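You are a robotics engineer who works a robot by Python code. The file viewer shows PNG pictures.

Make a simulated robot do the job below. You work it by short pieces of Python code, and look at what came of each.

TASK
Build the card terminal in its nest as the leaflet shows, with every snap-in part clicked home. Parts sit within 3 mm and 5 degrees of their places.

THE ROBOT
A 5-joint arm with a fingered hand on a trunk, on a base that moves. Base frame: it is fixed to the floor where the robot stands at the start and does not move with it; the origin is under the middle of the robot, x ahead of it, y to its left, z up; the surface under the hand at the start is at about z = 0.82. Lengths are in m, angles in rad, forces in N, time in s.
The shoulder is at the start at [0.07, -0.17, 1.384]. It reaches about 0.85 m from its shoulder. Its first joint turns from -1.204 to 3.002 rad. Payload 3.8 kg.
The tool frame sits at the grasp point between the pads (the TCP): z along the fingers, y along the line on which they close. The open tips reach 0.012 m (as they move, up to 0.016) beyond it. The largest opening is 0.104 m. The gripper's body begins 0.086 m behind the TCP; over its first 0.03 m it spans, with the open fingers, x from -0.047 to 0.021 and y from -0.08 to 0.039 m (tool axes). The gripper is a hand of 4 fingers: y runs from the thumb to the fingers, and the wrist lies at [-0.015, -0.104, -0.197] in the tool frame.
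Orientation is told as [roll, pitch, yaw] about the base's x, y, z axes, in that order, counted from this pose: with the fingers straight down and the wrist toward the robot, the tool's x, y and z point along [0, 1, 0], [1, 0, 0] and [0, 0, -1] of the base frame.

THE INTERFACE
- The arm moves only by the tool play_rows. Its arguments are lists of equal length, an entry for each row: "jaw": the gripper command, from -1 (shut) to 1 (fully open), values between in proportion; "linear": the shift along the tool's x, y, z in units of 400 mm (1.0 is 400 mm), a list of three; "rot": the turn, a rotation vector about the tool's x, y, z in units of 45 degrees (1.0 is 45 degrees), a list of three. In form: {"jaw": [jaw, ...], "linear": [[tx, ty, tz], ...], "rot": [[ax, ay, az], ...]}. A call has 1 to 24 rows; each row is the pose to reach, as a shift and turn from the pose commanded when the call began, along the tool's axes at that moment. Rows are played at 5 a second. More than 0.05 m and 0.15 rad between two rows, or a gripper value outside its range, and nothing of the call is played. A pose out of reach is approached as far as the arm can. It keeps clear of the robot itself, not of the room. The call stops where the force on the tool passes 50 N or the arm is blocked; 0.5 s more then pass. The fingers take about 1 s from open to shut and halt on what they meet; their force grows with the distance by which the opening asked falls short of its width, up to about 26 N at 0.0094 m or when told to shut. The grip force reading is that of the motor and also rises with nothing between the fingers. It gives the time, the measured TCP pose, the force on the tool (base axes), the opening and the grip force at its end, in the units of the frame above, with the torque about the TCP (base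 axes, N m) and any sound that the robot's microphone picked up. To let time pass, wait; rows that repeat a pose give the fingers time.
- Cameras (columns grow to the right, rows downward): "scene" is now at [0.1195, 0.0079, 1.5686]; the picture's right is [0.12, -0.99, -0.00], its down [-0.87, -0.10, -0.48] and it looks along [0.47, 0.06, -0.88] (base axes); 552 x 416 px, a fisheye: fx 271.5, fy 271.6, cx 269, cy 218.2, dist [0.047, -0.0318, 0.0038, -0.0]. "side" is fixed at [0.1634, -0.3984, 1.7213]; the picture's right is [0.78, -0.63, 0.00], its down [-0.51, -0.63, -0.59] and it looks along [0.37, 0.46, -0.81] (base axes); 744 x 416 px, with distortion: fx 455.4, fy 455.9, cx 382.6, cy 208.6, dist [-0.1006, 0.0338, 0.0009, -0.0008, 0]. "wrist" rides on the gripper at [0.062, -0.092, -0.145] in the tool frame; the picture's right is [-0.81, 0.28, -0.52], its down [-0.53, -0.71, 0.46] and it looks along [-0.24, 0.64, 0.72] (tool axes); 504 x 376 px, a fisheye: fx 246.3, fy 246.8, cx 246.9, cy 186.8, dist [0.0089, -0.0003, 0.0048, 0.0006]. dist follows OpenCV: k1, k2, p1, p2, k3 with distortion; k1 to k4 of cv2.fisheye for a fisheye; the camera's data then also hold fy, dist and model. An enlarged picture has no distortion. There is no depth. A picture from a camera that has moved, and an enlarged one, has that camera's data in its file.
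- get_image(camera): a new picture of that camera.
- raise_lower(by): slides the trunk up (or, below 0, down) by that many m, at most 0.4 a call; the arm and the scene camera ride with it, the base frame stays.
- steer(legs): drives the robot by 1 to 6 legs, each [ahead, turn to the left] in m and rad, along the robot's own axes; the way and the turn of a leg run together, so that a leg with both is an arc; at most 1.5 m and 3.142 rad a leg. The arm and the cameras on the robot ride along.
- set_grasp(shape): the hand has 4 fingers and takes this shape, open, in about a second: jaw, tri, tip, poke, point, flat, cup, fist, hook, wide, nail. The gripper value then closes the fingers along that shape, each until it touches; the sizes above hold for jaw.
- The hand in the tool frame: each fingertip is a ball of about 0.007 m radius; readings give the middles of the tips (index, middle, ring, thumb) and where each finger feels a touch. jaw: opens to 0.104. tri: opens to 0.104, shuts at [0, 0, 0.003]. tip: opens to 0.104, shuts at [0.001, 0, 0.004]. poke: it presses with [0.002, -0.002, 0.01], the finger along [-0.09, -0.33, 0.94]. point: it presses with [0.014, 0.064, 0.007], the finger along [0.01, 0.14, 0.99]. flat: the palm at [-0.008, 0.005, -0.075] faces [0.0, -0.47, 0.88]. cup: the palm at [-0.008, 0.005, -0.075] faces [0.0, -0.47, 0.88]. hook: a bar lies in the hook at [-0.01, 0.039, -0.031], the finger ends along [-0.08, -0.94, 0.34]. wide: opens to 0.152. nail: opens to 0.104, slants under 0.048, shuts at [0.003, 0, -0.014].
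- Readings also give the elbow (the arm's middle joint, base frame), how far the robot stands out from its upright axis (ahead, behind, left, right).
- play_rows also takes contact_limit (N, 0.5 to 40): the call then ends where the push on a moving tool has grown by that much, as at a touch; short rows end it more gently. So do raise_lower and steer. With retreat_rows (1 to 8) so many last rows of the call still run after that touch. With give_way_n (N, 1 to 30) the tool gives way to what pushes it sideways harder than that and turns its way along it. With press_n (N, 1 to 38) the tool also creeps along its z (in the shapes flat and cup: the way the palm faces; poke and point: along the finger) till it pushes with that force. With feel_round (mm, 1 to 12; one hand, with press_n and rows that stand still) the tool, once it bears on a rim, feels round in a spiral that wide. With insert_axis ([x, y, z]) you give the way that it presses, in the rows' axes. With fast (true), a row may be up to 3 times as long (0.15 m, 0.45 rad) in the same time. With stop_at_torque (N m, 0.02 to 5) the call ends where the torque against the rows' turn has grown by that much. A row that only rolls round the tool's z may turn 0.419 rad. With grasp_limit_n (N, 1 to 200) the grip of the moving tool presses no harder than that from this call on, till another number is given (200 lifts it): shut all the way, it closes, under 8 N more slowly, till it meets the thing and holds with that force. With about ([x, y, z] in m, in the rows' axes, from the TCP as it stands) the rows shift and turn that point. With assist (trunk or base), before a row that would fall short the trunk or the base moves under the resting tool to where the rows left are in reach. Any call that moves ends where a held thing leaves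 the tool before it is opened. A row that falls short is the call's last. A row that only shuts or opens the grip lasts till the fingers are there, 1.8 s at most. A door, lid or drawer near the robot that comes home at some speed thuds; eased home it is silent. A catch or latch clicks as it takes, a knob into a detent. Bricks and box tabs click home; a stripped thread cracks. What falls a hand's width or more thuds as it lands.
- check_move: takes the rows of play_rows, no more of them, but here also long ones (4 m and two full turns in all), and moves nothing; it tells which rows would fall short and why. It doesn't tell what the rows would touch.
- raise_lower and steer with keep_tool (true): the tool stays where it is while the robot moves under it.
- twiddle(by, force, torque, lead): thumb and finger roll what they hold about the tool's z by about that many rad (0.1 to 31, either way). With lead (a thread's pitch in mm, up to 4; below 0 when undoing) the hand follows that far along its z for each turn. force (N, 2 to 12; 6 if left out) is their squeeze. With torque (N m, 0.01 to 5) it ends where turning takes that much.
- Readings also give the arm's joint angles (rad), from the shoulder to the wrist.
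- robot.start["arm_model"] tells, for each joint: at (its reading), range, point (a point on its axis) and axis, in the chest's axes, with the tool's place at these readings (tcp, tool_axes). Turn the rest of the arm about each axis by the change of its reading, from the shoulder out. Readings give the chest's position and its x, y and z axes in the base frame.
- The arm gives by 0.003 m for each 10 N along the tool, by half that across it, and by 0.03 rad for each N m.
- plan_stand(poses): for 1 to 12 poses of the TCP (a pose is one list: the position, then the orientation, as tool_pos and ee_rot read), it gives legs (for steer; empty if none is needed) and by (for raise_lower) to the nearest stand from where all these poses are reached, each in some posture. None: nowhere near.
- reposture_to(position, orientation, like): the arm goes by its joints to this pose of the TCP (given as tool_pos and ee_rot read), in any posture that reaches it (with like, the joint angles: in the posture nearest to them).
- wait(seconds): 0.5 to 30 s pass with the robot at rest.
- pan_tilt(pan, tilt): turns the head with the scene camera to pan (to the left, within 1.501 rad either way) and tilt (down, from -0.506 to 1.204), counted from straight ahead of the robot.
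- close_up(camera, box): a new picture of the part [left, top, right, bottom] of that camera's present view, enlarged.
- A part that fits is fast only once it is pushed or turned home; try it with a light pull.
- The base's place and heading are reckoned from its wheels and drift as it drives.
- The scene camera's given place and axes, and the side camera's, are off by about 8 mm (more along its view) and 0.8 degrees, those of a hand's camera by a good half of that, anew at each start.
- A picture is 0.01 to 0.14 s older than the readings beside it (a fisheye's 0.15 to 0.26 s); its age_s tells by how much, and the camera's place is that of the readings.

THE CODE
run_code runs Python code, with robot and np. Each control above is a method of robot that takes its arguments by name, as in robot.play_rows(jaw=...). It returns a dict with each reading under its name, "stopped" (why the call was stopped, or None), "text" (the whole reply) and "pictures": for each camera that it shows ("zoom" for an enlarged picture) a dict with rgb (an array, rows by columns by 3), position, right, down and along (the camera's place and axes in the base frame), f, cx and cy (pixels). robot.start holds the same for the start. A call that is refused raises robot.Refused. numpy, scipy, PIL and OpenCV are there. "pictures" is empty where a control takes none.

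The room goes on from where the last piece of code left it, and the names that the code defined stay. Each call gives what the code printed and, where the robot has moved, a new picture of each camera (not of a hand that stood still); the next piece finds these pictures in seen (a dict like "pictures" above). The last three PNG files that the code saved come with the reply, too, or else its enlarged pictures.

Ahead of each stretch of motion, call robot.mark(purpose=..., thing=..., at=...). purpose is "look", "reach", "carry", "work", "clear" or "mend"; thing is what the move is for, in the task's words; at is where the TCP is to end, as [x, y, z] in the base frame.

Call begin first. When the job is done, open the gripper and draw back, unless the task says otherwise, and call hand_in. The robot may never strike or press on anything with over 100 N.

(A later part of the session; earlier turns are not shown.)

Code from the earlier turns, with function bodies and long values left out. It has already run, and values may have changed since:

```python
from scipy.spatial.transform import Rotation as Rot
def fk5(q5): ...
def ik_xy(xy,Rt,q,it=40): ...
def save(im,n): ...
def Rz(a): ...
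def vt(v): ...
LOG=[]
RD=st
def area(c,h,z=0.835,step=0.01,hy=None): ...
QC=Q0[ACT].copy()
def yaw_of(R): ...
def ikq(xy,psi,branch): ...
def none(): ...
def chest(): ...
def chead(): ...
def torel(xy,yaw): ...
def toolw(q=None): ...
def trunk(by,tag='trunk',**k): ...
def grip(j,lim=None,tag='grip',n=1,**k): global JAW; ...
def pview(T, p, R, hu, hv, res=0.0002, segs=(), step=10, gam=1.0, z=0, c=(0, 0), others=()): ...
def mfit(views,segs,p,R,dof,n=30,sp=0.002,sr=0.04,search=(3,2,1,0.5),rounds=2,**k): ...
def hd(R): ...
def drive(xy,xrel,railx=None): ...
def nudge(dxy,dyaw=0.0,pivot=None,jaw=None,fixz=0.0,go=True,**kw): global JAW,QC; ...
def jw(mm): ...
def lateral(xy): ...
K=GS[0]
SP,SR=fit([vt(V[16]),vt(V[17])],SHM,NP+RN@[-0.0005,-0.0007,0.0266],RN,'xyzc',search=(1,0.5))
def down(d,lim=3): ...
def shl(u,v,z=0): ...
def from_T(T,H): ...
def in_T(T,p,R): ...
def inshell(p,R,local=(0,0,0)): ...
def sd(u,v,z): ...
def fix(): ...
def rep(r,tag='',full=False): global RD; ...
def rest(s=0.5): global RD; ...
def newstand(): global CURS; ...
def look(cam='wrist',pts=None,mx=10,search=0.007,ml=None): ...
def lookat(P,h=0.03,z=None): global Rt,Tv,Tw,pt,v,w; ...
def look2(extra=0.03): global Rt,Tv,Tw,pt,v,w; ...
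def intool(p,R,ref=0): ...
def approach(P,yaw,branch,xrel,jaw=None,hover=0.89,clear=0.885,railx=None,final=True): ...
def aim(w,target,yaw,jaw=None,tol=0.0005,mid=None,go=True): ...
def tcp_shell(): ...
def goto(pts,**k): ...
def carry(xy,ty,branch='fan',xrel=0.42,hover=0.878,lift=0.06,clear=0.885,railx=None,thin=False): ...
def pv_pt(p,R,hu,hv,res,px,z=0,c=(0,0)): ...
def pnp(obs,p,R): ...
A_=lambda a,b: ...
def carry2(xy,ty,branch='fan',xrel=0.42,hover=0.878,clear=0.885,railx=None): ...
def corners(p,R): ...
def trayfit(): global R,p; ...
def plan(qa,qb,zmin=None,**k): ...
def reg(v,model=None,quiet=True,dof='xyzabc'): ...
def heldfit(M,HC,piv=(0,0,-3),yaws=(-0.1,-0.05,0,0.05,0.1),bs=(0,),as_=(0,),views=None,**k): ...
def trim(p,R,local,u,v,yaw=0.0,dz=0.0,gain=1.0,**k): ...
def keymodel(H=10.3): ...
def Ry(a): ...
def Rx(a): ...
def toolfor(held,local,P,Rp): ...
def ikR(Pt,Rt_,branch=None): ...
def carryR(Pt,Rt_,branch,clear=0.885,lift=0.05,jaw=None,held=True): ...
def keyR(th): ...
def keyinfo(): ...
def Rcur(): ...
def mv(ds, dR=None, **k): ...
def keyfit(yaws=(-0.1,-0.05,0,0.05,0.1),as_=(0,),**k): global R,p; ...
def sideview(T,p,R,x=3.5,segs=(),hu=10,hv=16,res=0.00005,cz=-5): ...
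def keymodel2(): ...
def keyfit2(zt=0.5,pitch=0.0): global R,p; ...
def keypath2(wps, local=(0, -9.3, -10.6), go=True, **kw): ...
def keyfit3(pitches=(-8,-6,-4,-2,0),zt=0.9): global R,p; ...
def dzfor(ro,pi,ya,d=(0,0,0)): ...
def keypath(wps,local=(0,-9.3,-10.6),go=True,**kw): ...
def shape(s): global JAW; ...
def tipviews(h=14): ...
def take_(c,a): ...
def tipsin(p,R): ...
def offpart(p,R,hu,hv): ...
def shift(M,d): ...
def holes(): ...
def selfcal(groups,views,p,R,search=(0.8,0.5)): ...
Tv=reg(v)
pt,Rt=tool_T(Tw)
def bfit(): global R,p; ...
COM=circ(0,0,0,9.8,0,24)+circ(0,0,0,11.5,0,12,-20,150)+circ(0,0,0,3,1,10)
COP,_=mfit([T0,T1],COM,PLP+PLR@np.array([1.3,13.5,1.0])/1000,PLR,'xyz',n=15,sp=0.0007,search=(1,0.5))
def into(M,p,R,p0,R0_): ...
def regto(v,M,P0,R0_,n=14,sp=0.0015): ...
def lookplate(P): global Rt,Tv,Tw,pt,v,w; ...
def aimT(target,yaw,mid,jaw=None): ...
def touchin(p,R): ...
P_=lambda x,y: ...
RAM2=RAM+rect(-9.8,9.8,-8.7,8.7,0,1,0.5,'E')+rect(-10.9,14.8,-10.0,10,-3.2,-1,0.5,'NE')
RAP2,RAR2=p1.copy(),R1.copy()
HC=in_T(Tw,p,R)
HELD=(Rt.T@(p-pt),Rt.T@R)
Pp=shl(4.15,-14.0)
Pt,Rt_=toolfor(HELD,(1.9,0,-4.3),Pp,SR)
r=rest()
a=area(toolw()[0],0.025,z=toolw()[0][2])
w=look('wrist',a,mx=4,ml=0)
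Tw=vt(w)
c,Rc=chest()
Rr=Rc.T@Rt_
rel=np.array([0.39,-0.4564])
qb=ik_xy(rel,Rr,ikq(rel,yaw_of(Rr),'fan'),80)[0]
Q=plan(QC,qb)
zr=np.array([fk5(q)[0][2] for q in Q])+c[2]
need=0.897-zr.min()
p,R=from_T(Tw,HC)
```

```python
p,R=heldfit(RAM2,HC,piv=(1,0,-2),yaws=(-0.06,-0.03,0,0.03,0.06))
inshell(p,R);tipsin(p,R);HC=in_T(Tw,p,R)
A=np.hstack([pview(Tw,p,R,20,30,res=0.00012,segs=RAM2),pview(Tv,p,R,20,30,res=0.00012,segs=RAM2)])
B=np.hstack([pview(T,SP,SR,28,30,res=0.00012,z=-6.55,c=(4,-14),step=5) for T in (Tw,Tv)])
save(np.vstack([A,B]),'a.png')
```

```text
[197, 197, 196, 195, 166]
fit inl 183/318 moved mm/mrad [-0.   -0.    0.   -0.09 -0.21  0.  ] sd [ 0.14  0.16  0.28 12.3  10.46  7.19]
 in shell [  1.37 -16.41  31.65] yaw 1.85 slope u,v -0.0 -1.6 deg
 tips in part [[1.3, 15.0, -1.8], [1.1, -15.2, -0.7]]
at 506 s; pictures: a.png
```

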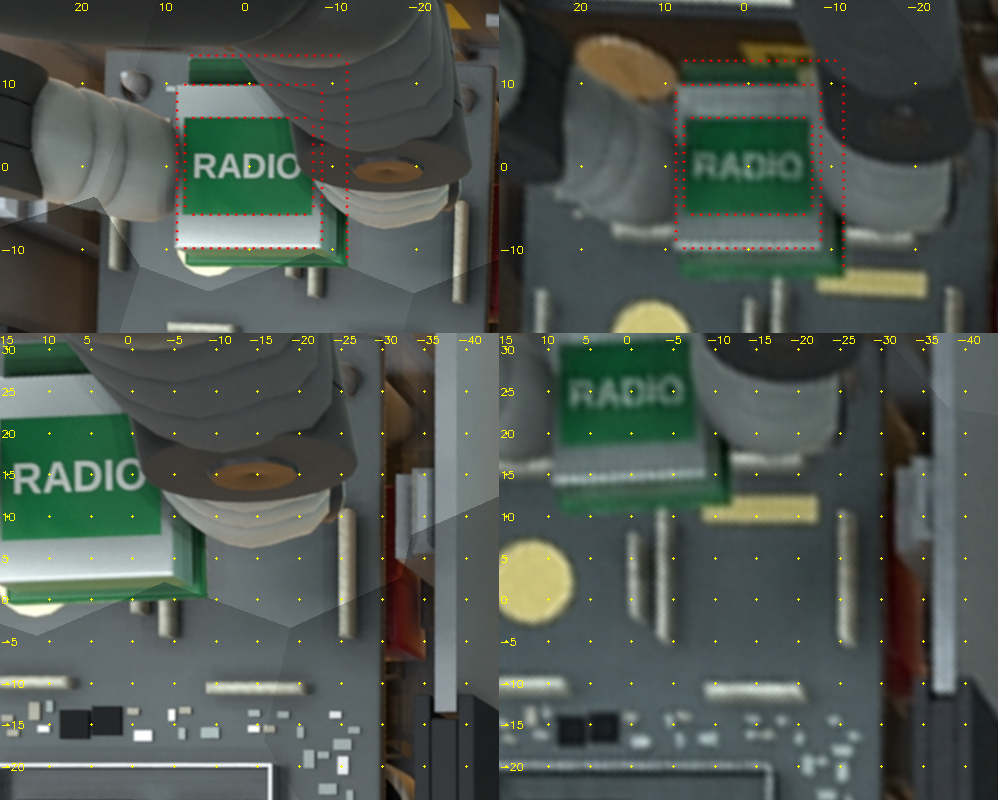

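```python
def cen(p,R,local): return (p+R@(np.array(local)*K/1000)-SP)@SR/K*1000
b=cen(p,R,(1.9,0,-4.3));print(b)
mv([(4.15-b[0],-14.0-b[1],0)],dR=Rz(np.radians(-1.7)))
r=down(0.021,3);rest();look2()
p,R=heldfit(RAM2,HC,piv=(1,0,-2),yaws=(-0.05,-0.025,0,0.025,0.05))
inshell(p,R);tipsin(p,R);HC=in_T(Tw,p,R);print(cen(p,R,(1.9,0,-4.3)))
A=np.hstack([pview(Tw,p,R,20,30,res=0.00012,segs=RAM2),pview(Tv,p,R,20,30,res=0.00012,segs=RAM2)])
B=np.hstack([pview(T,SP,SR,28,30,res=0.00012,z=-7.5,c=(4,-14),step=5) for T in (Tw,Tv)])
save(np.vstack([A,B]),'a.png')
```

```text
[  3.2675 -16.4667  27.3482]
tilt max 4.1 1 rows
path [0.5113, 0.0446, 0.8907] F [-0.6, 0.0, -0.4] w 0.0155 g 3.3 | touch: [[0.0003, 0.0091, 0.0032], -, -, [-0.0001, -0.0114, 0.0028]]
  dq [ 2. -3. -1.  3. -4.] chest z 1.3232
trunk [0.5105, 0.0436, 0.8719] F [-0.7, 1.3, -0.4] w 0.0155 g 3.1 | touch: [[-0.0004, 0.0086, 0.0044], -, -, [-0.0002, -0.0109, 0.0033]]
  chest z 1.3023 moved -0.0209 dq [ 2. -5. -2.  4. -5.]
rest z 0.8706 w 0.0155 g 3.7 ['mean force: [-0.23, -0.05, -0.24]', 'touch: [[0.0011, 0.0087, 0.0039], -, -, [0.0005, -0.0106, 0.0028]]']
scene 93 91 good 84 d [ 1.1 -0.1  0.1 -0.  -0.9 -1.3] stand [  3.    6.9 -43.2]
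wrist 24 22 good 19 d [-1.3 -0.6  0.9  0.8 -0.6 -1. ] stand [  3.3   7.1 -44.2]
 reg wrist inl 700 shift [ 0.72  1.1  -0.88] [ 0.1  0.1 -4.5]
 reg scene inl 429 shift [0.17 0.33 0.01] [ 0.  0. -2.]
 tips in shell [[4.2, 0.8, 8.7], [3.8, -29.2, 12.4]] tool yaw 88.82
[178, 175, 175, 168, 166]
fit inl 145/318 moved mm/mrad [-0.   -0.   -0.    0.72  0.38  0.22] sd [ 0.16  0.22  0.35 12.81  9.61  7.8 ]
 in shell [  2.55 -14.15  12.37] yaw -0.57 slope u,v -0.3 -4.9 deg
 tips in part [[1.5, 15.2, -2.4], [1.4, -15.0, -1.2]]
[  4.4249 -14.5426   8.0763]
at 509 s; pictures: scene, wrist, side, a.png
```

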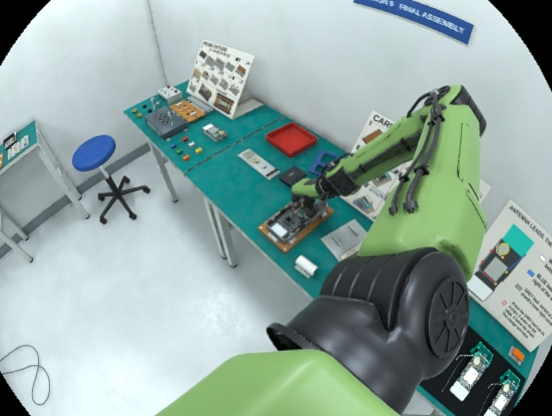

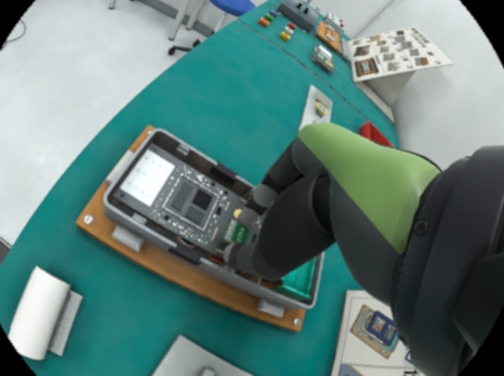

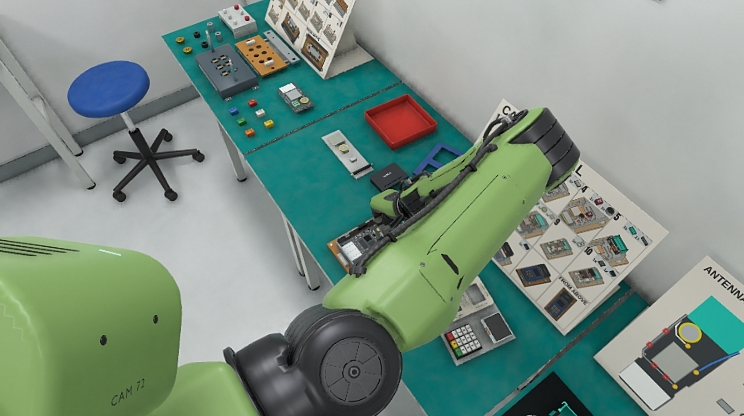

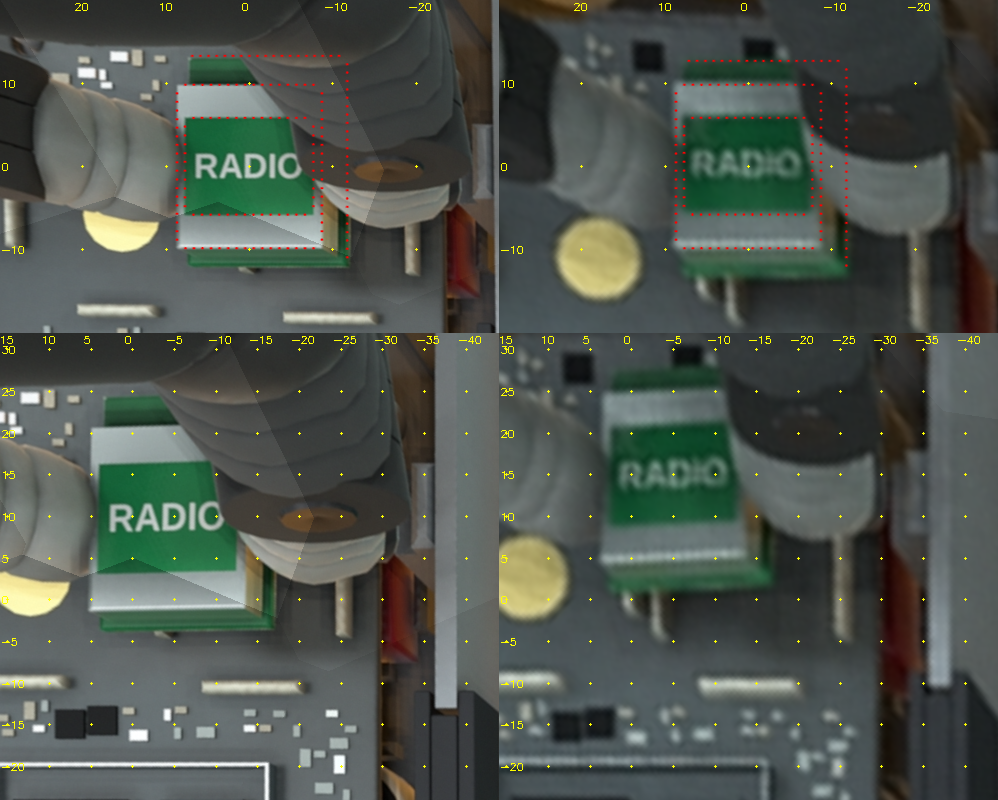

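```python
r=down(0.008,2.2);rest();look2()
p,R=heldfit(RAM2,HC,piv=(1,0,-2),yaws=(-0.05,-0.025,0,0.025,0.05))
inshell(p,R);tipsin(p,R);HC=in_T(Tw,p,R);print(cen(p,R,(1.9,0,-4.3)),RD['touch'])
A=np.hstack([pview(Tw,p,R,20,30,res=0.00012,segs=RAM2),pview(Tv,p,R,20,30,res=0.00012,segs=RAM2)])
B=np.hstack([pview(T,SP,SR,28,30,res=0.00012,z=-7.5,c=(4,-14),step=5) for T in (Tw,Tv)])
save(np.vstack([A,B]),'a.png')
```

```text
trunk [0.5114, 0.0435, 0.8617] F [0.1, -0.3, 0.0] w 0.0155 g 3.7 | touch: [[-0.0005, 0.0098, 0.0046], -, -, [-0.001, -0.0118, 0.0039]]
  chest z 1.2949 moved -0.0066 dq [ 3. -5. -1.  3. -5.]
rest z 0.8618 w 0.0155 g 2.7 ['mean force: [-0.38, 0.03, -0.31]', 'touch: [[-0.0007, 0.0107, 0.0043], -, -, [-0.0002, -0.0115, 0.0039]]']
scene 93 92 good 77 d [ 0.7 -0.1  0.1  0.  -0.  -0. ] stand [  3.2   7.2 -43.3]
wrist 18 18 good 15 d [-1.  -0.3  0.2  0.1  0.   0.4] stand [  3.6   7.4 -43.7]
 reg wrist inl 629 shift [ 0.81  0.98 -0.9 ] [ 0.   0.1 -3.9]
 reg scene inl 421 shift [0.28 0.61 0.01] [ 0.   0.  -2.2]
 tips in shell [[3.7, 1.6, 1.1], [3.2, -29.1, 3.9]] tool yaw 88.83
[183, 182, 182, 181, 180]
fit inl 176/318 moved mm/mrad [-0.08 -0.12  0.21  1.1   7.16  1.01] sd [ 0.15  0.2   0.31 11.25 10.87  6.95]
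 in shell [  2.15 -13.65   3.39] yaw -0.69 slope u,v 0.1 -5.1 deg
 tips in part [[1.4, 15.4, -0.9], [1.2, -15.4, -0.9]]
[  4.0556 -14.059   -0.8908] [[-0.0007, 0.0107, 0.0043], None, None, [-0.0002, -0.0115, 0.0039]]
at 511 s; pictures: scene, wrist, side, a.png
```

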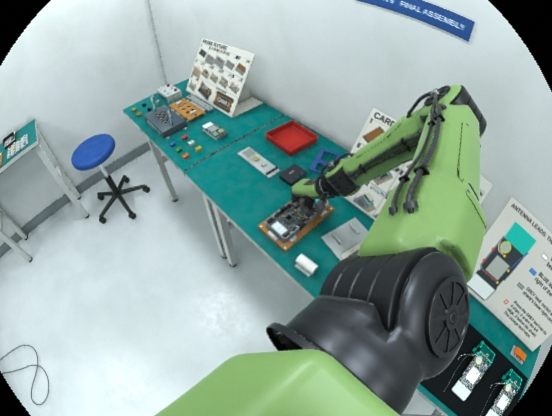

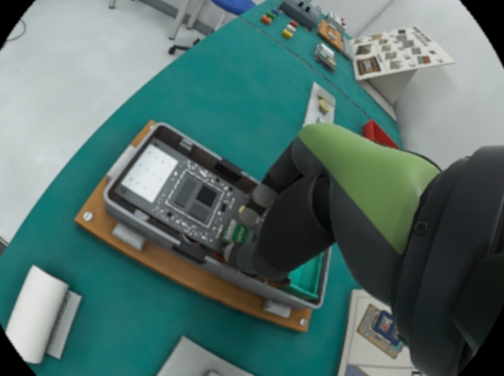

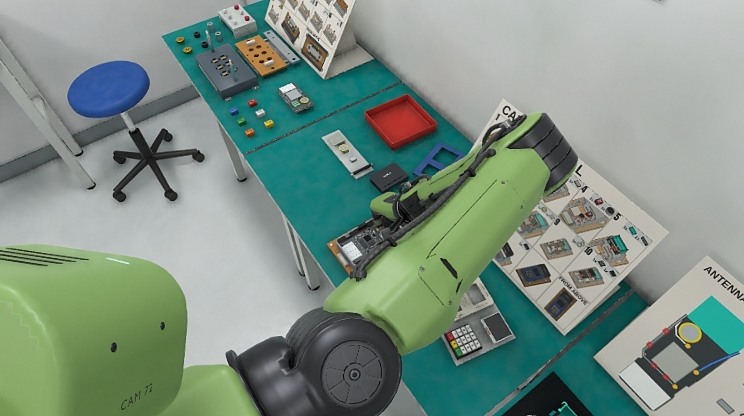

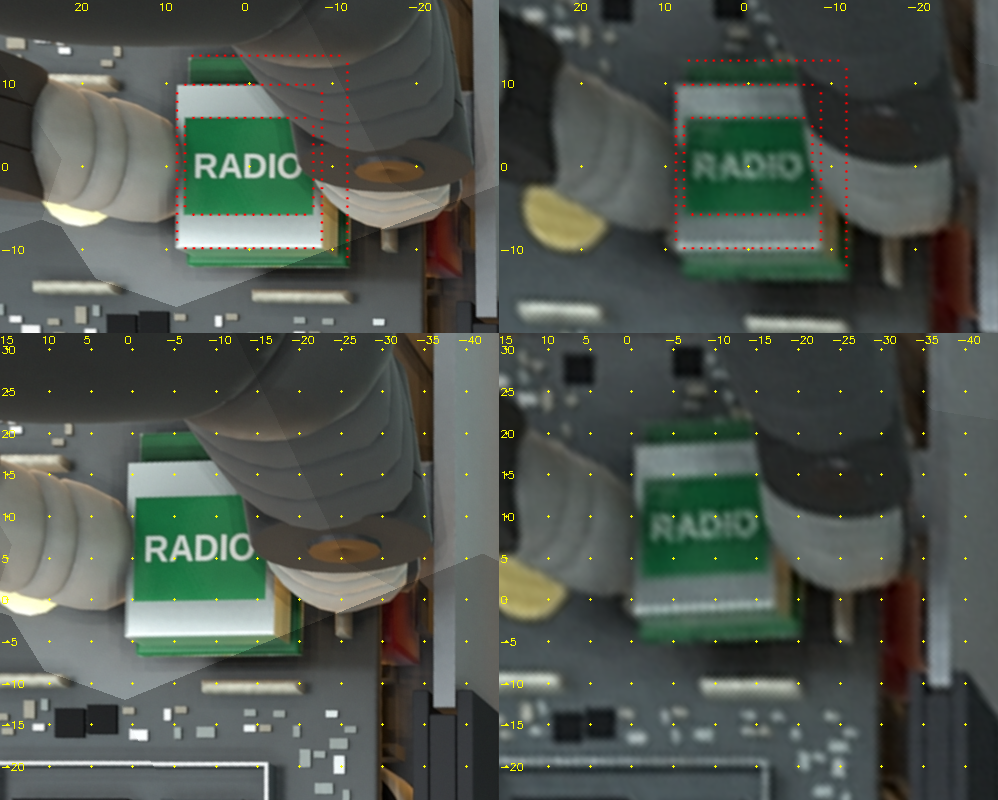

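```python
grip(jw(22));rest();look2()
pq,Rq=shl(2.25,-14.0),SR.copy();pq=SP+SR@(np.array([2.25,-14.0,-4.75])*K/1000)
try:
    p,R=mfit([Tw,Tv],RAM2,pq,Rq,'xyzabc',n=15,sp=0.0006,sr=0.03,search=(1.5,1,0.5));inshell(p,R);print(cen(p,R,(1.9,0,-4.3)))
except Exception as e: print(e);p,R=pq,Rq
B=np.hstack([pview(T,SP,SR,28,30,res=0.00012,z=-7.5,c=(4,-14),step=5,others=[(RAM2,p,R,(255,0,0))]) for T in (Tw,Tv)])
save(B,'a.png')
```

```text
grip [0.5117, 0.0438, 0.8619] F [-0.7, 1.6, -0.8] w 0.0197 g 0.1 | mean force: [0.02, 0.62, 0.16] | touch: [-, -, -, [-0.0013, -0.0213, 0.0115]]
  tips [[-0.7, 18.1, 5.8], [-7.8, -3.7, -55.5], [-25.7, -6.1, -62.1], [-0.1, -18.5, 2.8]]
rest z 0.8631 w 0.0207 g 0.0 ['mean force: [-0.32, 1.36, 0.46]', 'touch: [-, -, -, [-0.0015, -0.0212, 0.0111]]']
scene 92 91 good 78 d [ 0.6 -0.  -0.   0.   0.   0. ] stand [  3.3   7.3 -43.4]
wrist 20 19 good 17 d [-0.4  0.1  0.5  0.7 -0.  -0.2] stand [  4.1   7.5 -44.2]
 reg wrist inl 609 shift [ 0.61 -0.14 -0.82] [ 0.   0.1 -3.3]
 reg scene inl 430 shift [ 0.27 -0.38  0.01] [ 0.   0.  -2.3]
 tips in shell [[4.9, 6.3, -1.5], [3.3, -31.2, 3.6]] tool yaw 88.82
fit inl 210/318 moved mm/mrad [ 0.    0.   -0.01 -0.32 -0.37  0.25] sd [ 0.12  0.1   0.3  15.32  9.52  6.92]
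 in shell [  1.96 -12.48  -4.1 ] yaw -1.78 slope u,v 1.5 8.2 deg
[  3.991  -11.9227  -8.3087]
at 512 s; pictures: scene, wrist, side, a.png
```

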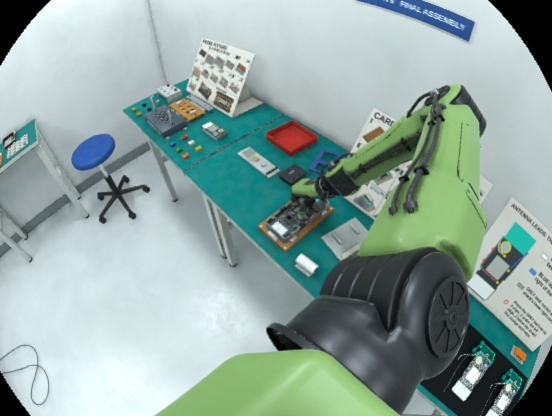

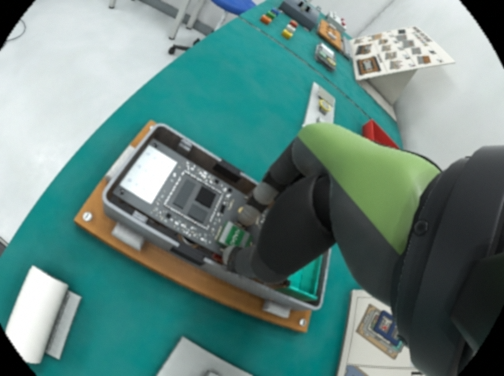

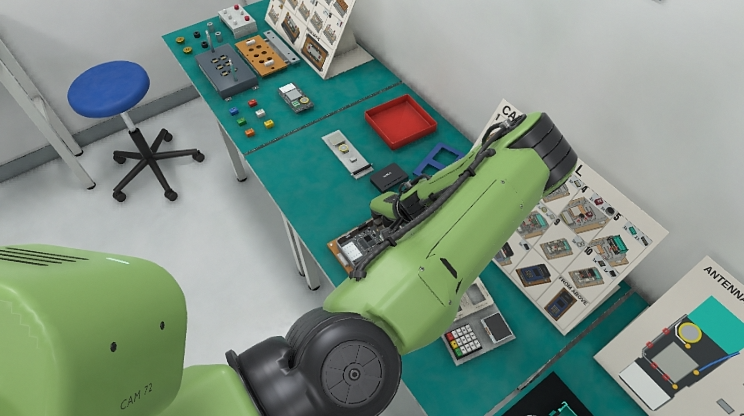

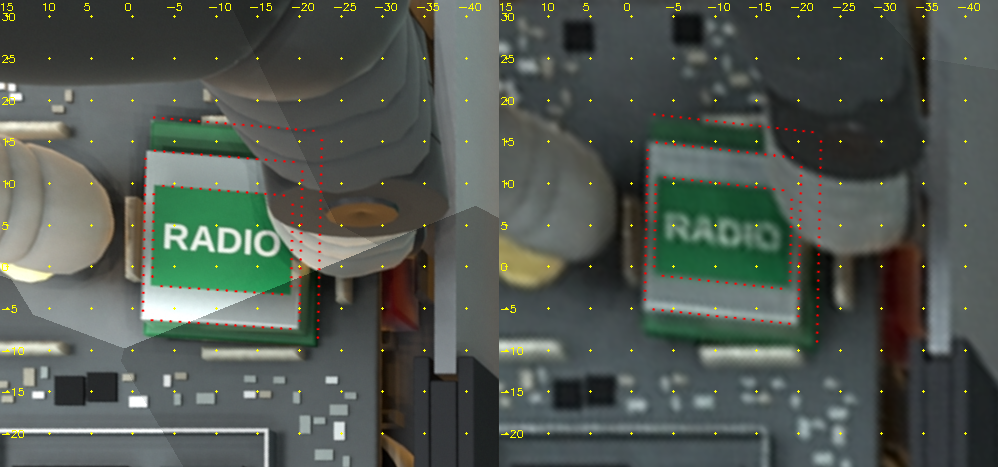

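```python
robot.mark(purpose='mend',thing='radio module',at=[float(x) for x in toolw()[0]])
mv([(0,-0.3,0.6)],jaw=jw(11));rest();look2()
print(RD['touch'],np.round(np.array(RD['fingertips'])*1000,1)[[0,3]])
try:
    p,R=mfit([Tw,Tv],RAM2,pq,Rq,'xyzabc',n=15,sp=0.0006,sr=0.03,search=(1.5,1,0.5));inshell(p,R);print(cen(p,R,(1.9,0,-4.3)))
except Exception as e: print(e);p,R=pq,Rq
B=np.hstack([pview(T,SP,SR,28,30,res=0.00012,z=-7.5,c=(4,-14),step=5,others=[(RAM2,p,R,(255,0,0))]) for T in (Tw,Tv)])
save(B,'a.png')
```

```text
tilt max 3.1 1 rows
path [0.5099, 0.0425, 0.8633] F [-0.2, 0.1, 1.2] w 0.0149 g 2.9 
  dq [ 1. -1.  3. -1. -1.] chest z 1.2951
rest z 0.8631 w 0.0124 g 0.0 ['mean force: [-0.49, -0.19, -0.12]']
scene 95 90 good 78 d [ 0.8  0.1 -0.1  0.  -0.  -0. ] stand [  3.1   7.3 -43.5]
wrist 19 19 good 17 d [ 0.  -0.1  0.8  0.2  0.2  0.1] stand [  3.5   7.4 -44.2]
 reg wrist inl 657 shift [ 0.75  0.01 -0.88] [ 0.   0.1 -3.3]
 reg scene inl 431 shift [ 0.22 -0.34  0.01] [ 0.1  0.  -1.9]
 tips in shell [[2.1, -2.2, 3.4], [3.8, -22.2, 4.6]] tool yaw 88.80
Traceback (most recent call last):
  File "code207", line 3, in <module>
    print(RD['touch'],np.round(np.array(RD['fingertips'])*1000,1)[[0,3]])
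          ~~^^^^^^^^^
KeyError: 'touch'
at 513 s; pictures: scene, wrist, side, 3348_zoom.png, 3349_zoom.png, 3350_zoom.png
```

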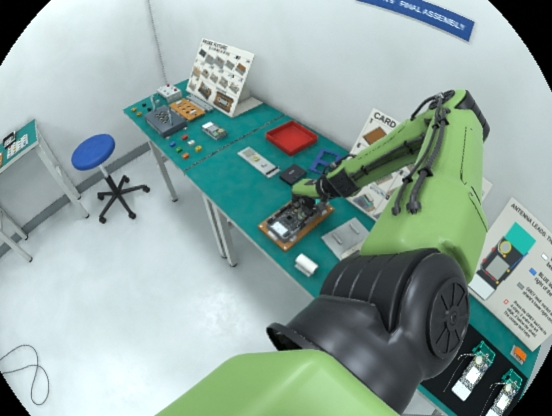

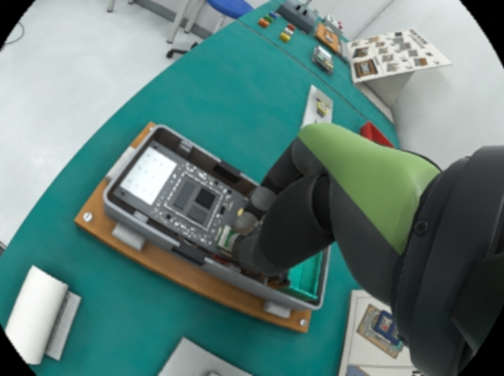

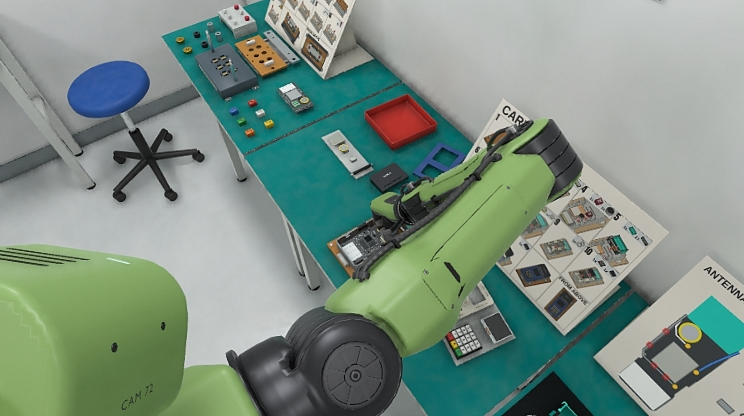

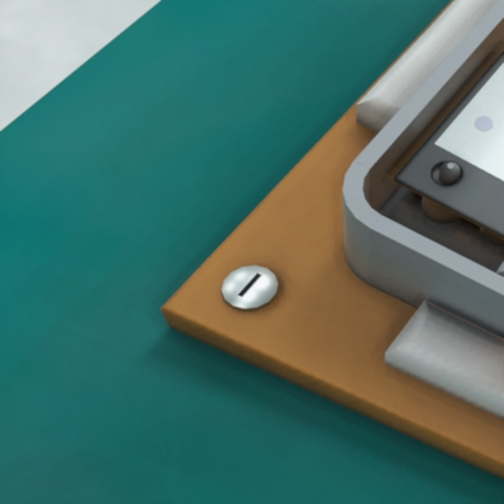

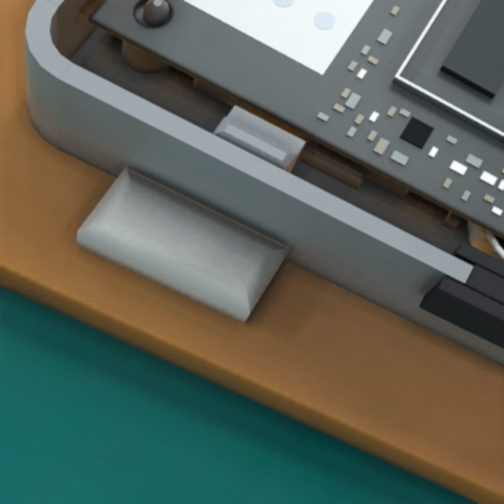

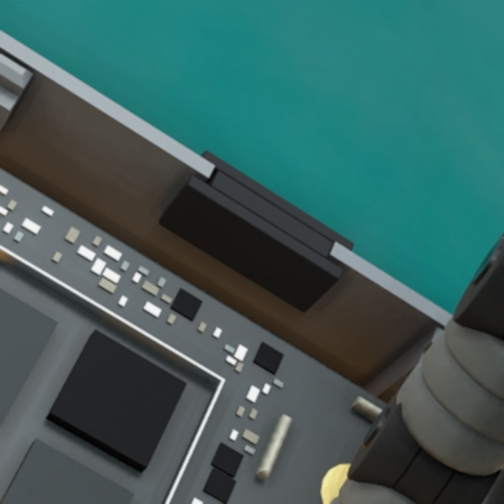

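```python
print(RD.get('touch'),np.round(np.array(RD['fingertips'])*1000,1)[[0,3]])
try:
    p,R=mfit([Tw,Tv],RAM2,pq,Rq,'xyzabc',n=15,sp=0.0006,sr=0.03,search=(1.5,1,0.5));inshell(p,R);print(cen(p,R,(1.9,0,-4.3)))
except Exception as e: print(e);p,R=pq,Rq
B=np.hstack([pview(T,SP,SR,28,30,res=0.00012,z=-7.5,c=(4,-14),step=5,others=[(RAM2,pq,Rq,(255,0,0))]) for T in (Tw,Tv)])
save(B,'a.png')
```

```text
None [[  1.7   9.7   2.3]
 [ -0.5 -10.4   2. ]]
fit inl 109/318 moved mm/mrad [ 0.04  0.05 -0.13  2.3  -0.8   0.92] sd [ 0.2   0.21  0.48 19.02 13.16 10.56]
 in shell [  1.45 -15.68  -4.09] yaw 1.30 slope u,v -1.5 3.2 deg
[  3.2316 -15.4052  -8.4312]
at 513 s; pictures: a.png
```

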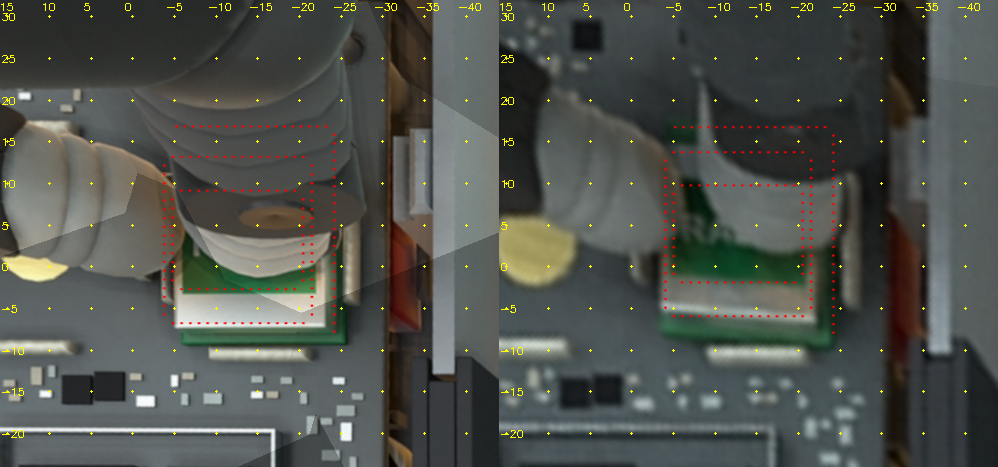

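```python
robot.mark(purpose='work',thing='radio module',at=[float(x) for x in SP+SR@np.array([0.004,-0.015,0.005])])
mv([(0.8,-2.6,1.0)],jaw=-1,grasp_limit_n=9)
r=down(0.010,14);print(r['text'])
r=rest();print(r['text'])
look2()
none()
```

```text
tilt max 8.6 1 rows
Traceback (most recent call last):
  File "code209", line 2, in <module>
    mv([(0.8,-2.6,1.0)],jaw=-1,grasp_limit_n=9)
    ~~^^^^^^^^^^^^^^^^^^^^^^^^^^^^^^^^^^^^^^^^^
  File "code143", line 6, in mv
    return path3([sd(*d) for d in ds],Rt=Rt_,**k)
  File "code63", line 11, in path3
    r=play(Qs,jaw,tag,**kw)
  File "code67", line 22, in play
    r=robot.play_rows(jaw=[float(a) for a in js[idx]],linear=lin,rot=rot,**kw);rep(r,tag)
Refused: row 1 steps farther than a row can; nothing moved
at 513 s; pictures: scene, wrist, side
```

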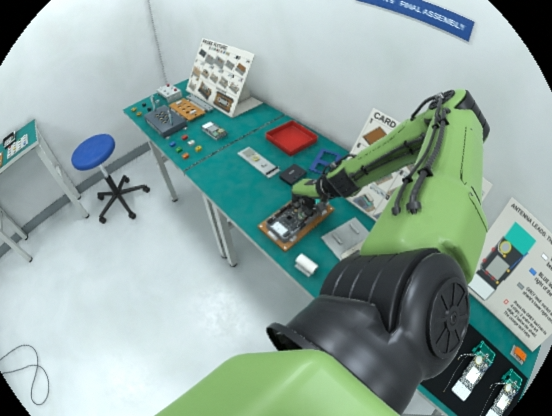

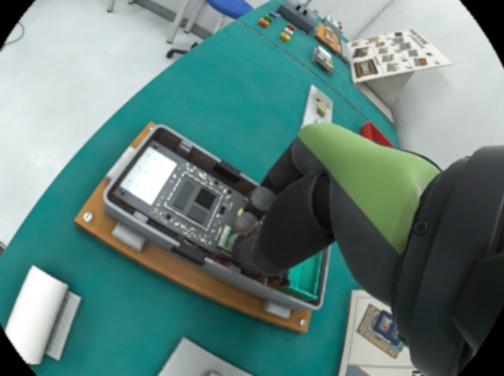

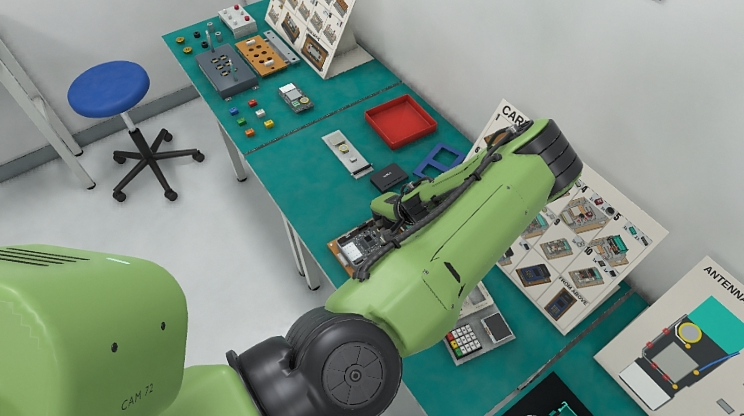

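```python
print(nudge(sd(0.8,-2.6,0),go=False),nudge(sd(0.0,-2.6,0),go=False),nudge(sd(1.0,0,0),go=False),nudge(sd(0.0,-2.6,0),dyaw=0.02,go=False),np.degrees(np.arccos(-toolw()[1][2,2])));none()
```

```text
nudge [ 0.66 -2.66] yaw 0.00 dz -0.92
nudge [-0.15 -2.62] yaw 0.00 dz -0.79
nudge [ 1.01 -0.06] yaw 0.00 dz 0.96
nudge [-0.15 -2.62] yaw 1.15 dz -0.89
-0.0009198131336853321 -0.0007856273317797258 0.0009637224490764984 -0.0008868862816244216 3.0853401749826994
at 513 s; pictures: none, as the robot has not moved
```

```python
nudge(sd(1.0,-2.4,0),jaw=-1,grasp_limit_n=9)
r=down(0.010,14);print(r['text'])
r=rest();print(r['text'])
look2()
none()
```

```text
nudge [ 0.87 -2.47] yaw 0.00 dz -0.81
nudge [0.5129, 0.0409, 0.8623] F [0.4, -0.4, 4.6] w 0.0 g 4.4 | touch: [[0.0006, 0.009, 0.0105], -, -, [0.0016, -0.0101, 0.0118]] | heard: snap
  dq [-3.  5.  3. -7.  3.]
trunk [0.5104, 0.0439, 0.8621] F [-0.2, 0.0, 5.8] w 0.0 g 9.0 | stopped: contact
  chest z 1.2914 moved -0.0016 dq [-4. 22.  3. -7. 21.]
time: 515.0
tool_pos: [0.5104, 0.0439, 0.8621]
ee_rot: [-0.003, 0.004, 1.536]
ft_force: [-0.2, 0.0, 5.8]
moment: [-0.02, 0.04, 0.01]
gripper_width: 0.0
grip_force: 9.0
shape: tip
fingertips: [[0.0022, 0.0049, 0.0033], [-0.0088, -0.0032, -0.0554], [-0.0254, -0.0052, -0.064], [-0.0005, -0.0046, 0.0032]]
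joint angles: [-0.93, 1.679, 0.0, 1.812, 0.0, -0.257, 1.695]
elbow: [0.5576, -0.2276, 1.2882]
trunk travel left (down, up): [-0.744, 0.196]
robot x, y, heading: [0.0508, -0.3357, 1.56]
stands out: [0.428, 0.272, 0.309, 0.569]
chest position: [0.0493, -0.3372, 1.2914]
chest axes: [[0.0134, 0.9999, 0.0008], [-0.9999, 0.0134, -0.0003], [-0.0003, -0.0008, 1.0]]
head pan, tilt: [-0.75, 0.951]
stopped: the force on the tool changed by as much as was asked; the commanded pose is now the measured one
rest z 0.8622 w 0.0 g 8.5 ['mean force: [0.12, -1.84, 7.3]']
time: 515.6
tool_pos: [0.5103, 0.0438, 0.8622]
ee_rot: [-0.004, 0.002, 1.536]
ft_force: [-0.1, -1.8, 7.4]
mean force: [0.12, -1.84, 7.3]
moment: [-0.06, -0.01, -0.02]
gripper_width: 0.0
grip_force: 8.5
shape: tip
fingertips: [[0.0022, 0.0049, 0.0033], [-0.0087, -0.0021, -0.0589], [-0.0253, -0.0042, -0.0652], [-0.0003, -0.0039, 0.0022]]
joint angles: [-0.93, 1.676, 0.0, 1.812, 0.0, -0.257, 1.691]
elbow: [0.5602, -0.2276, 1.2892]
trunk travel left (down, up): [-0.744, 0.196]
robot x, y, heading: [0.0508, -0.3357, 1.56]
stands out: [0.428, 0.272, 0.309, 0.569]
chest position: [0.0492, -0.3372, 1.2914]
chest axes: [[0.0133, 0.9999, 0.0008], [-0.9999, 0.0133, -0.0004], [-0.0004, -0.0008, 1.0]]
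head pan, tilt: [-0.75, 0.951]
scene 100 99 good 94 d [ 0.8 -0.1  0.   0.   0.   0. ] stand [  3.2   7.2 -43.2]
wrist 18 21 good 17 d [-0.2 -1.   0.7  1.  -0.7 -0.2] stand [  3.7   7.8 -43. ]
 reg wrist inl 764 shift [ 0.64  1.03 -0.89] [ 0.1  0.1 -4.2]
 reg scene inl 432 shift [0.26 0.69 0.01] [ 0.1  0.  -2.1]
 tips in shell [[1.4, -7.6, 2.4], [3.7, -16.4, 3.5]] tool yaw 88.83
at 516 s; pictures: scene, wrist, side
```

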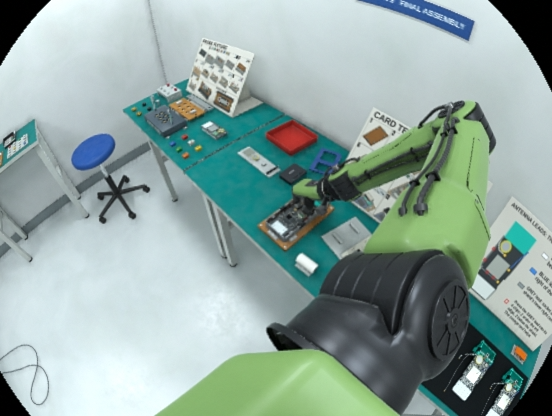

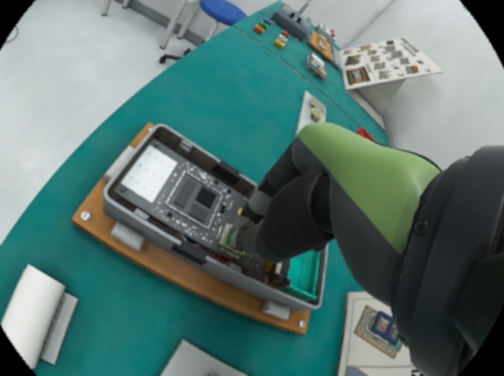

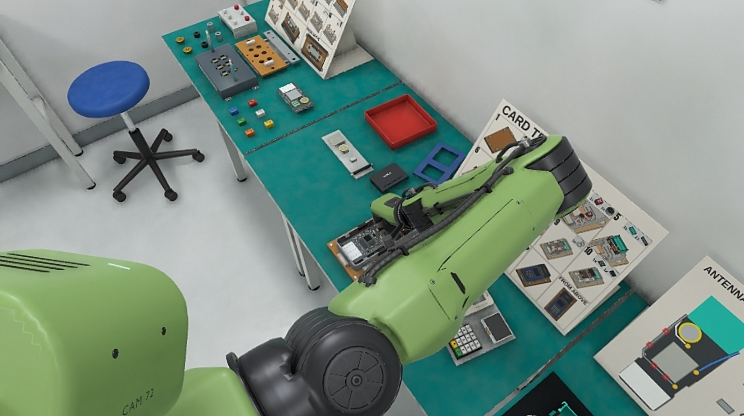

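```python
robot.mark(purpose='reach',thing='coin cell',at=[float(x) for x in COP])
offpart(RAP2,np.eye(3),0.03,0.025)
print(lateral(COP),np.degrees(hd(SR)),np.degrees(chead()))
approach(COP,hd(SR)+np.pi,'fan',0.41,jaw=jw(36),hover=0.868,clear=0.888)
lookplate(COP)
print(len(COM));
p,R=mfit([Tw,Tv],COM,COP,np.eye(3) if 'COR' not in globals() else COR,'xyz',n=10,sp=0.001,search=(2,1,0.5));print(p,COP);tipsin(p,SR)
save(np.hstack([pview(T,p,SR,30,70,res=0.00025,segs=COM,c=(0,20)) for T in (Tw,Tv)]),'a.png')
```

```text
-0.5321022941769147 -3.1748690558374526 86.77365123035061
trunk [0.5121, 0.0432, 0.8919] F [-0.1, -0.8, 0.3] w 0.0 g 8.7 
  chest z 1.324 moved 0.0326 dq [  1. -10.  -2.   2.  -9.]
drive 0.270 turn 0.000 lat 0.002
steer [0.5122, 0.3274, 0.8924] F [-0.3, 0.2, -0.6] w 0.0 g 8.8 
  odo [0.0544, -0.0537, 1.56] chest [0.0538, -0.0525, 1.3235] q [-0.93, 1.672, 0.0, 1.81, 0.0, -0.255, 1.688]
rest z 0.8931 w 0.0 g 9.2 ['mean force: [0.33, 0.16, 0.0]']
fix 141 126 132 good 131 stand [  1.6  -2.9 -45.1] chest [ 0.0528 -0.0632  1.3247] heading 87.1
14 rows; min [ 0.3896 -0.5348 -0.4262] max [ 0.411  -0.4577 -0.2619] tilt 0.2
goal rel [ 0.411  -0.5348] psi 89.8 [-1.0918  2.1171  0.8431  1.5094  0.7132] z 1.063 zmin 0.898 slope [ 2.1701 -1.5357]
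arm [0.593, 0.3496, 1.0629] F [0.3, 0.0, 1.0] w 0.0363 g 0.0 
  dq [ -2.  -0. -12.  16.  -3.] chest z 1.3221
trunk [0.5934, 0.349, 0.8717] F [0.3, 0.0, -0.2] w 0.0366 g 0.0 
  chest z 1.1341 moved -0.1880 dq [-6. -2. -9.  6. -3.]
rest z 0.8708 w 0.0366 g 0.1 ['mean force: [-0.19, -0.29, -0.12]']
scene 193 197 good 183 d [ 0.2  0.1 -0.1 -0.  -0.9 -1.2] stand [  2.7  -0.9 -45.2]
wrist 17 20 good 12 d [ 0.9  0.  -0.5  0.  -0.8 -0.6] stand [  2.5  -1.4 -45.2]
 regto wrist inl 669 shift [0.44 0.24 0.55] [-0.5 -0.1 -0.1]
46
fit inl 102/164 moved mm/mrad [ 0.   -0.01  0.02  0.    0.    0.  ] sd [0.07 0.09 0.1 ]
[0.6086 0.3202 0.8376] [0.608  0.3198 0.8382]
 tips in part [[-24.1, -1.0, 28.3], [25.9, -1.0, 29.2]]
at 526 s; pictures: scene, wrist, side, a.png
```

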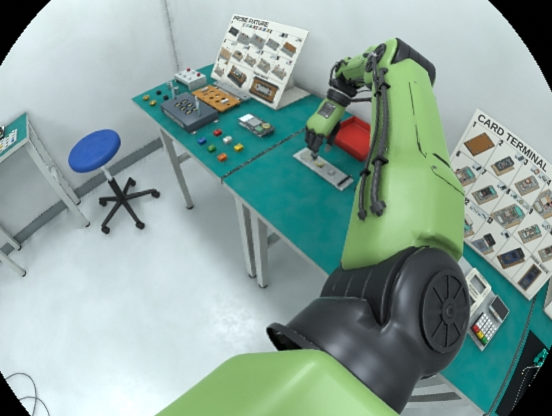

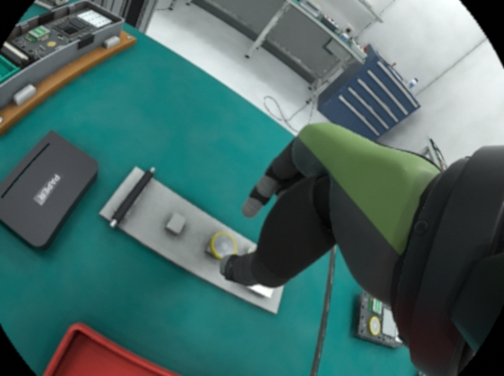

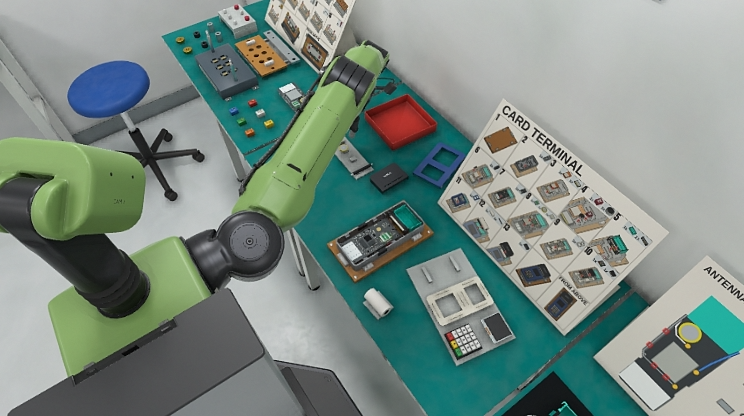

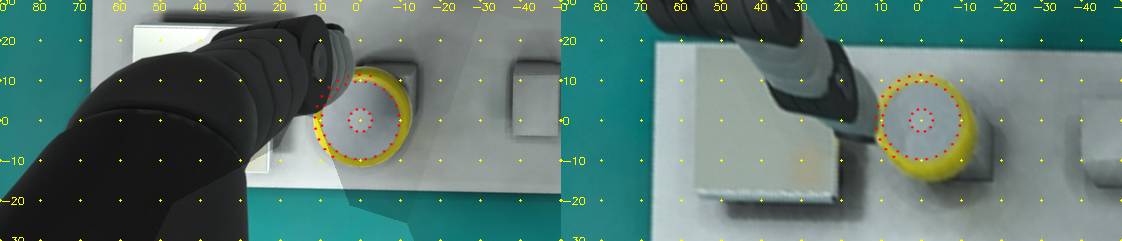

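```python
print(COM[:2])
save(np.hstack([pview(T,p,SR,22,22,res=0.00008,segs=COM,step=5) for T in (Tw,Tv)]),'a.png')
```

```text
[(array([9.8, 0. , 0. ]), array([9.4661, 2.5364, 0.    ]), 0), (array([9.4661, 2.5364, 0.    ]), array([8.487, 4.9  , 0.   ]), 0)]
at 526 s; pictures: a.png
```

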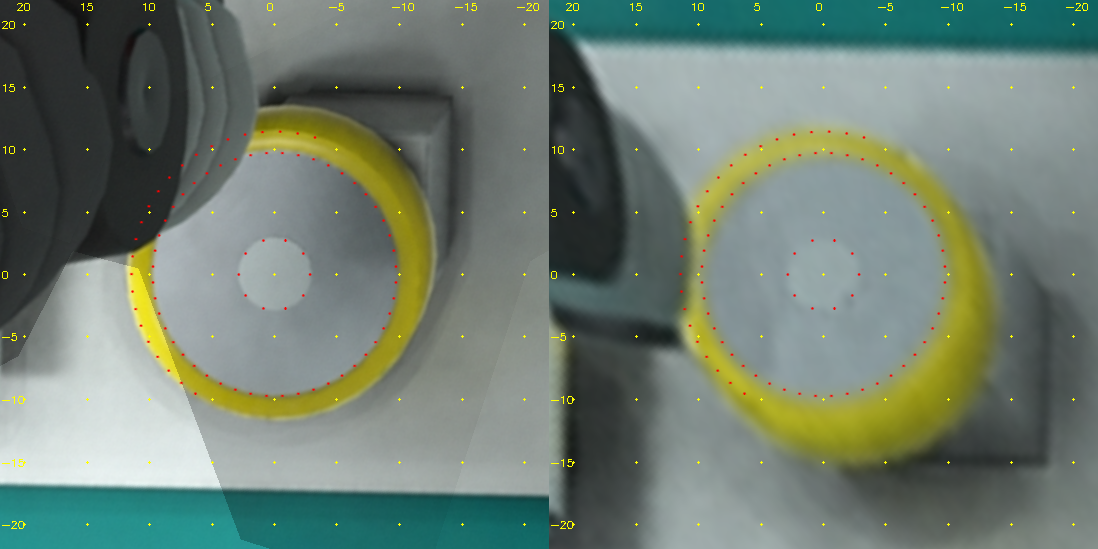

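```python
COP=p.copy()
z=aimT(COP,hd(SR)+np.pi,(0.7,0,3.6),jaw=jw(31));zt=COP[2]-0.0021
print(z,zt)
r=down(z-zt,3);rest();lookplate(COP)
p,R=mfit([Tw,Tv],COM,COP,SR,'xyz',n=6,sp=0.0006,search=(1,0.5));print(p,COP);tipsin(p,SR);print(np.round(np.array(RD['fingertips'])[[0,3]]*1000,1))
save(np.hstack([pview(T,p,SR,30,30,res=0.00012,segs=COM) for T in (Tw,Tv)]),'a.png')
```

```text
nudge [-0.23  1.21] yaw -0.01 dz 2.04
nudge [0.5919, 0.351, 0.873] F [-0.9, -0.2, 0.4] w 0.0319 g 0.0 
  dq [-7. -1. -7.  5. -3.]
0.8689718679549642 0.835513527665327
trunk [0.5922, 0.349, 0.8391] F [-0.1, 0.4, -0.6] w 0.0298 g 0.0 
  chest z 1.0995 moved -0.0345 dq [-5. -1. -8.  7. -3.]
rest z 0.8393 w 0.0298 g 0.1 ['mean force: [0.25, 0.08, -0.08]']
scene 196 200 good 186 d [ 0.4  0.1 -0.1 -0.  -1.  -1.4] stand [  2.5  -1.  -45.2]
wrist 7 7 good 4 d [ 0.3  0.8 -0.4 -0.1 -0.9  0. ] stand [  1.8  -1.5 -45.5]
 regto wrist inl 606 shift [0.46 0.3  0.43] [-0.6 -0.  -0.4]
fit inl 111/164 moved mm/mrad [-0.  0. -0.  0.  0.  0.] sd [0.07 0.08 0.09]
[0.6086 0.3202 0.8375] [0.6086 0.3202 0.8376]
 tips in part [[-23.4, 0.6, -1.1], [22.8, -0.2, -0.8]]
[[  0.   23.4   3.4]
 [  0.8 -23.2   3.1]]
at 530 s; pictures: scene, wrist, side, a.png
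```

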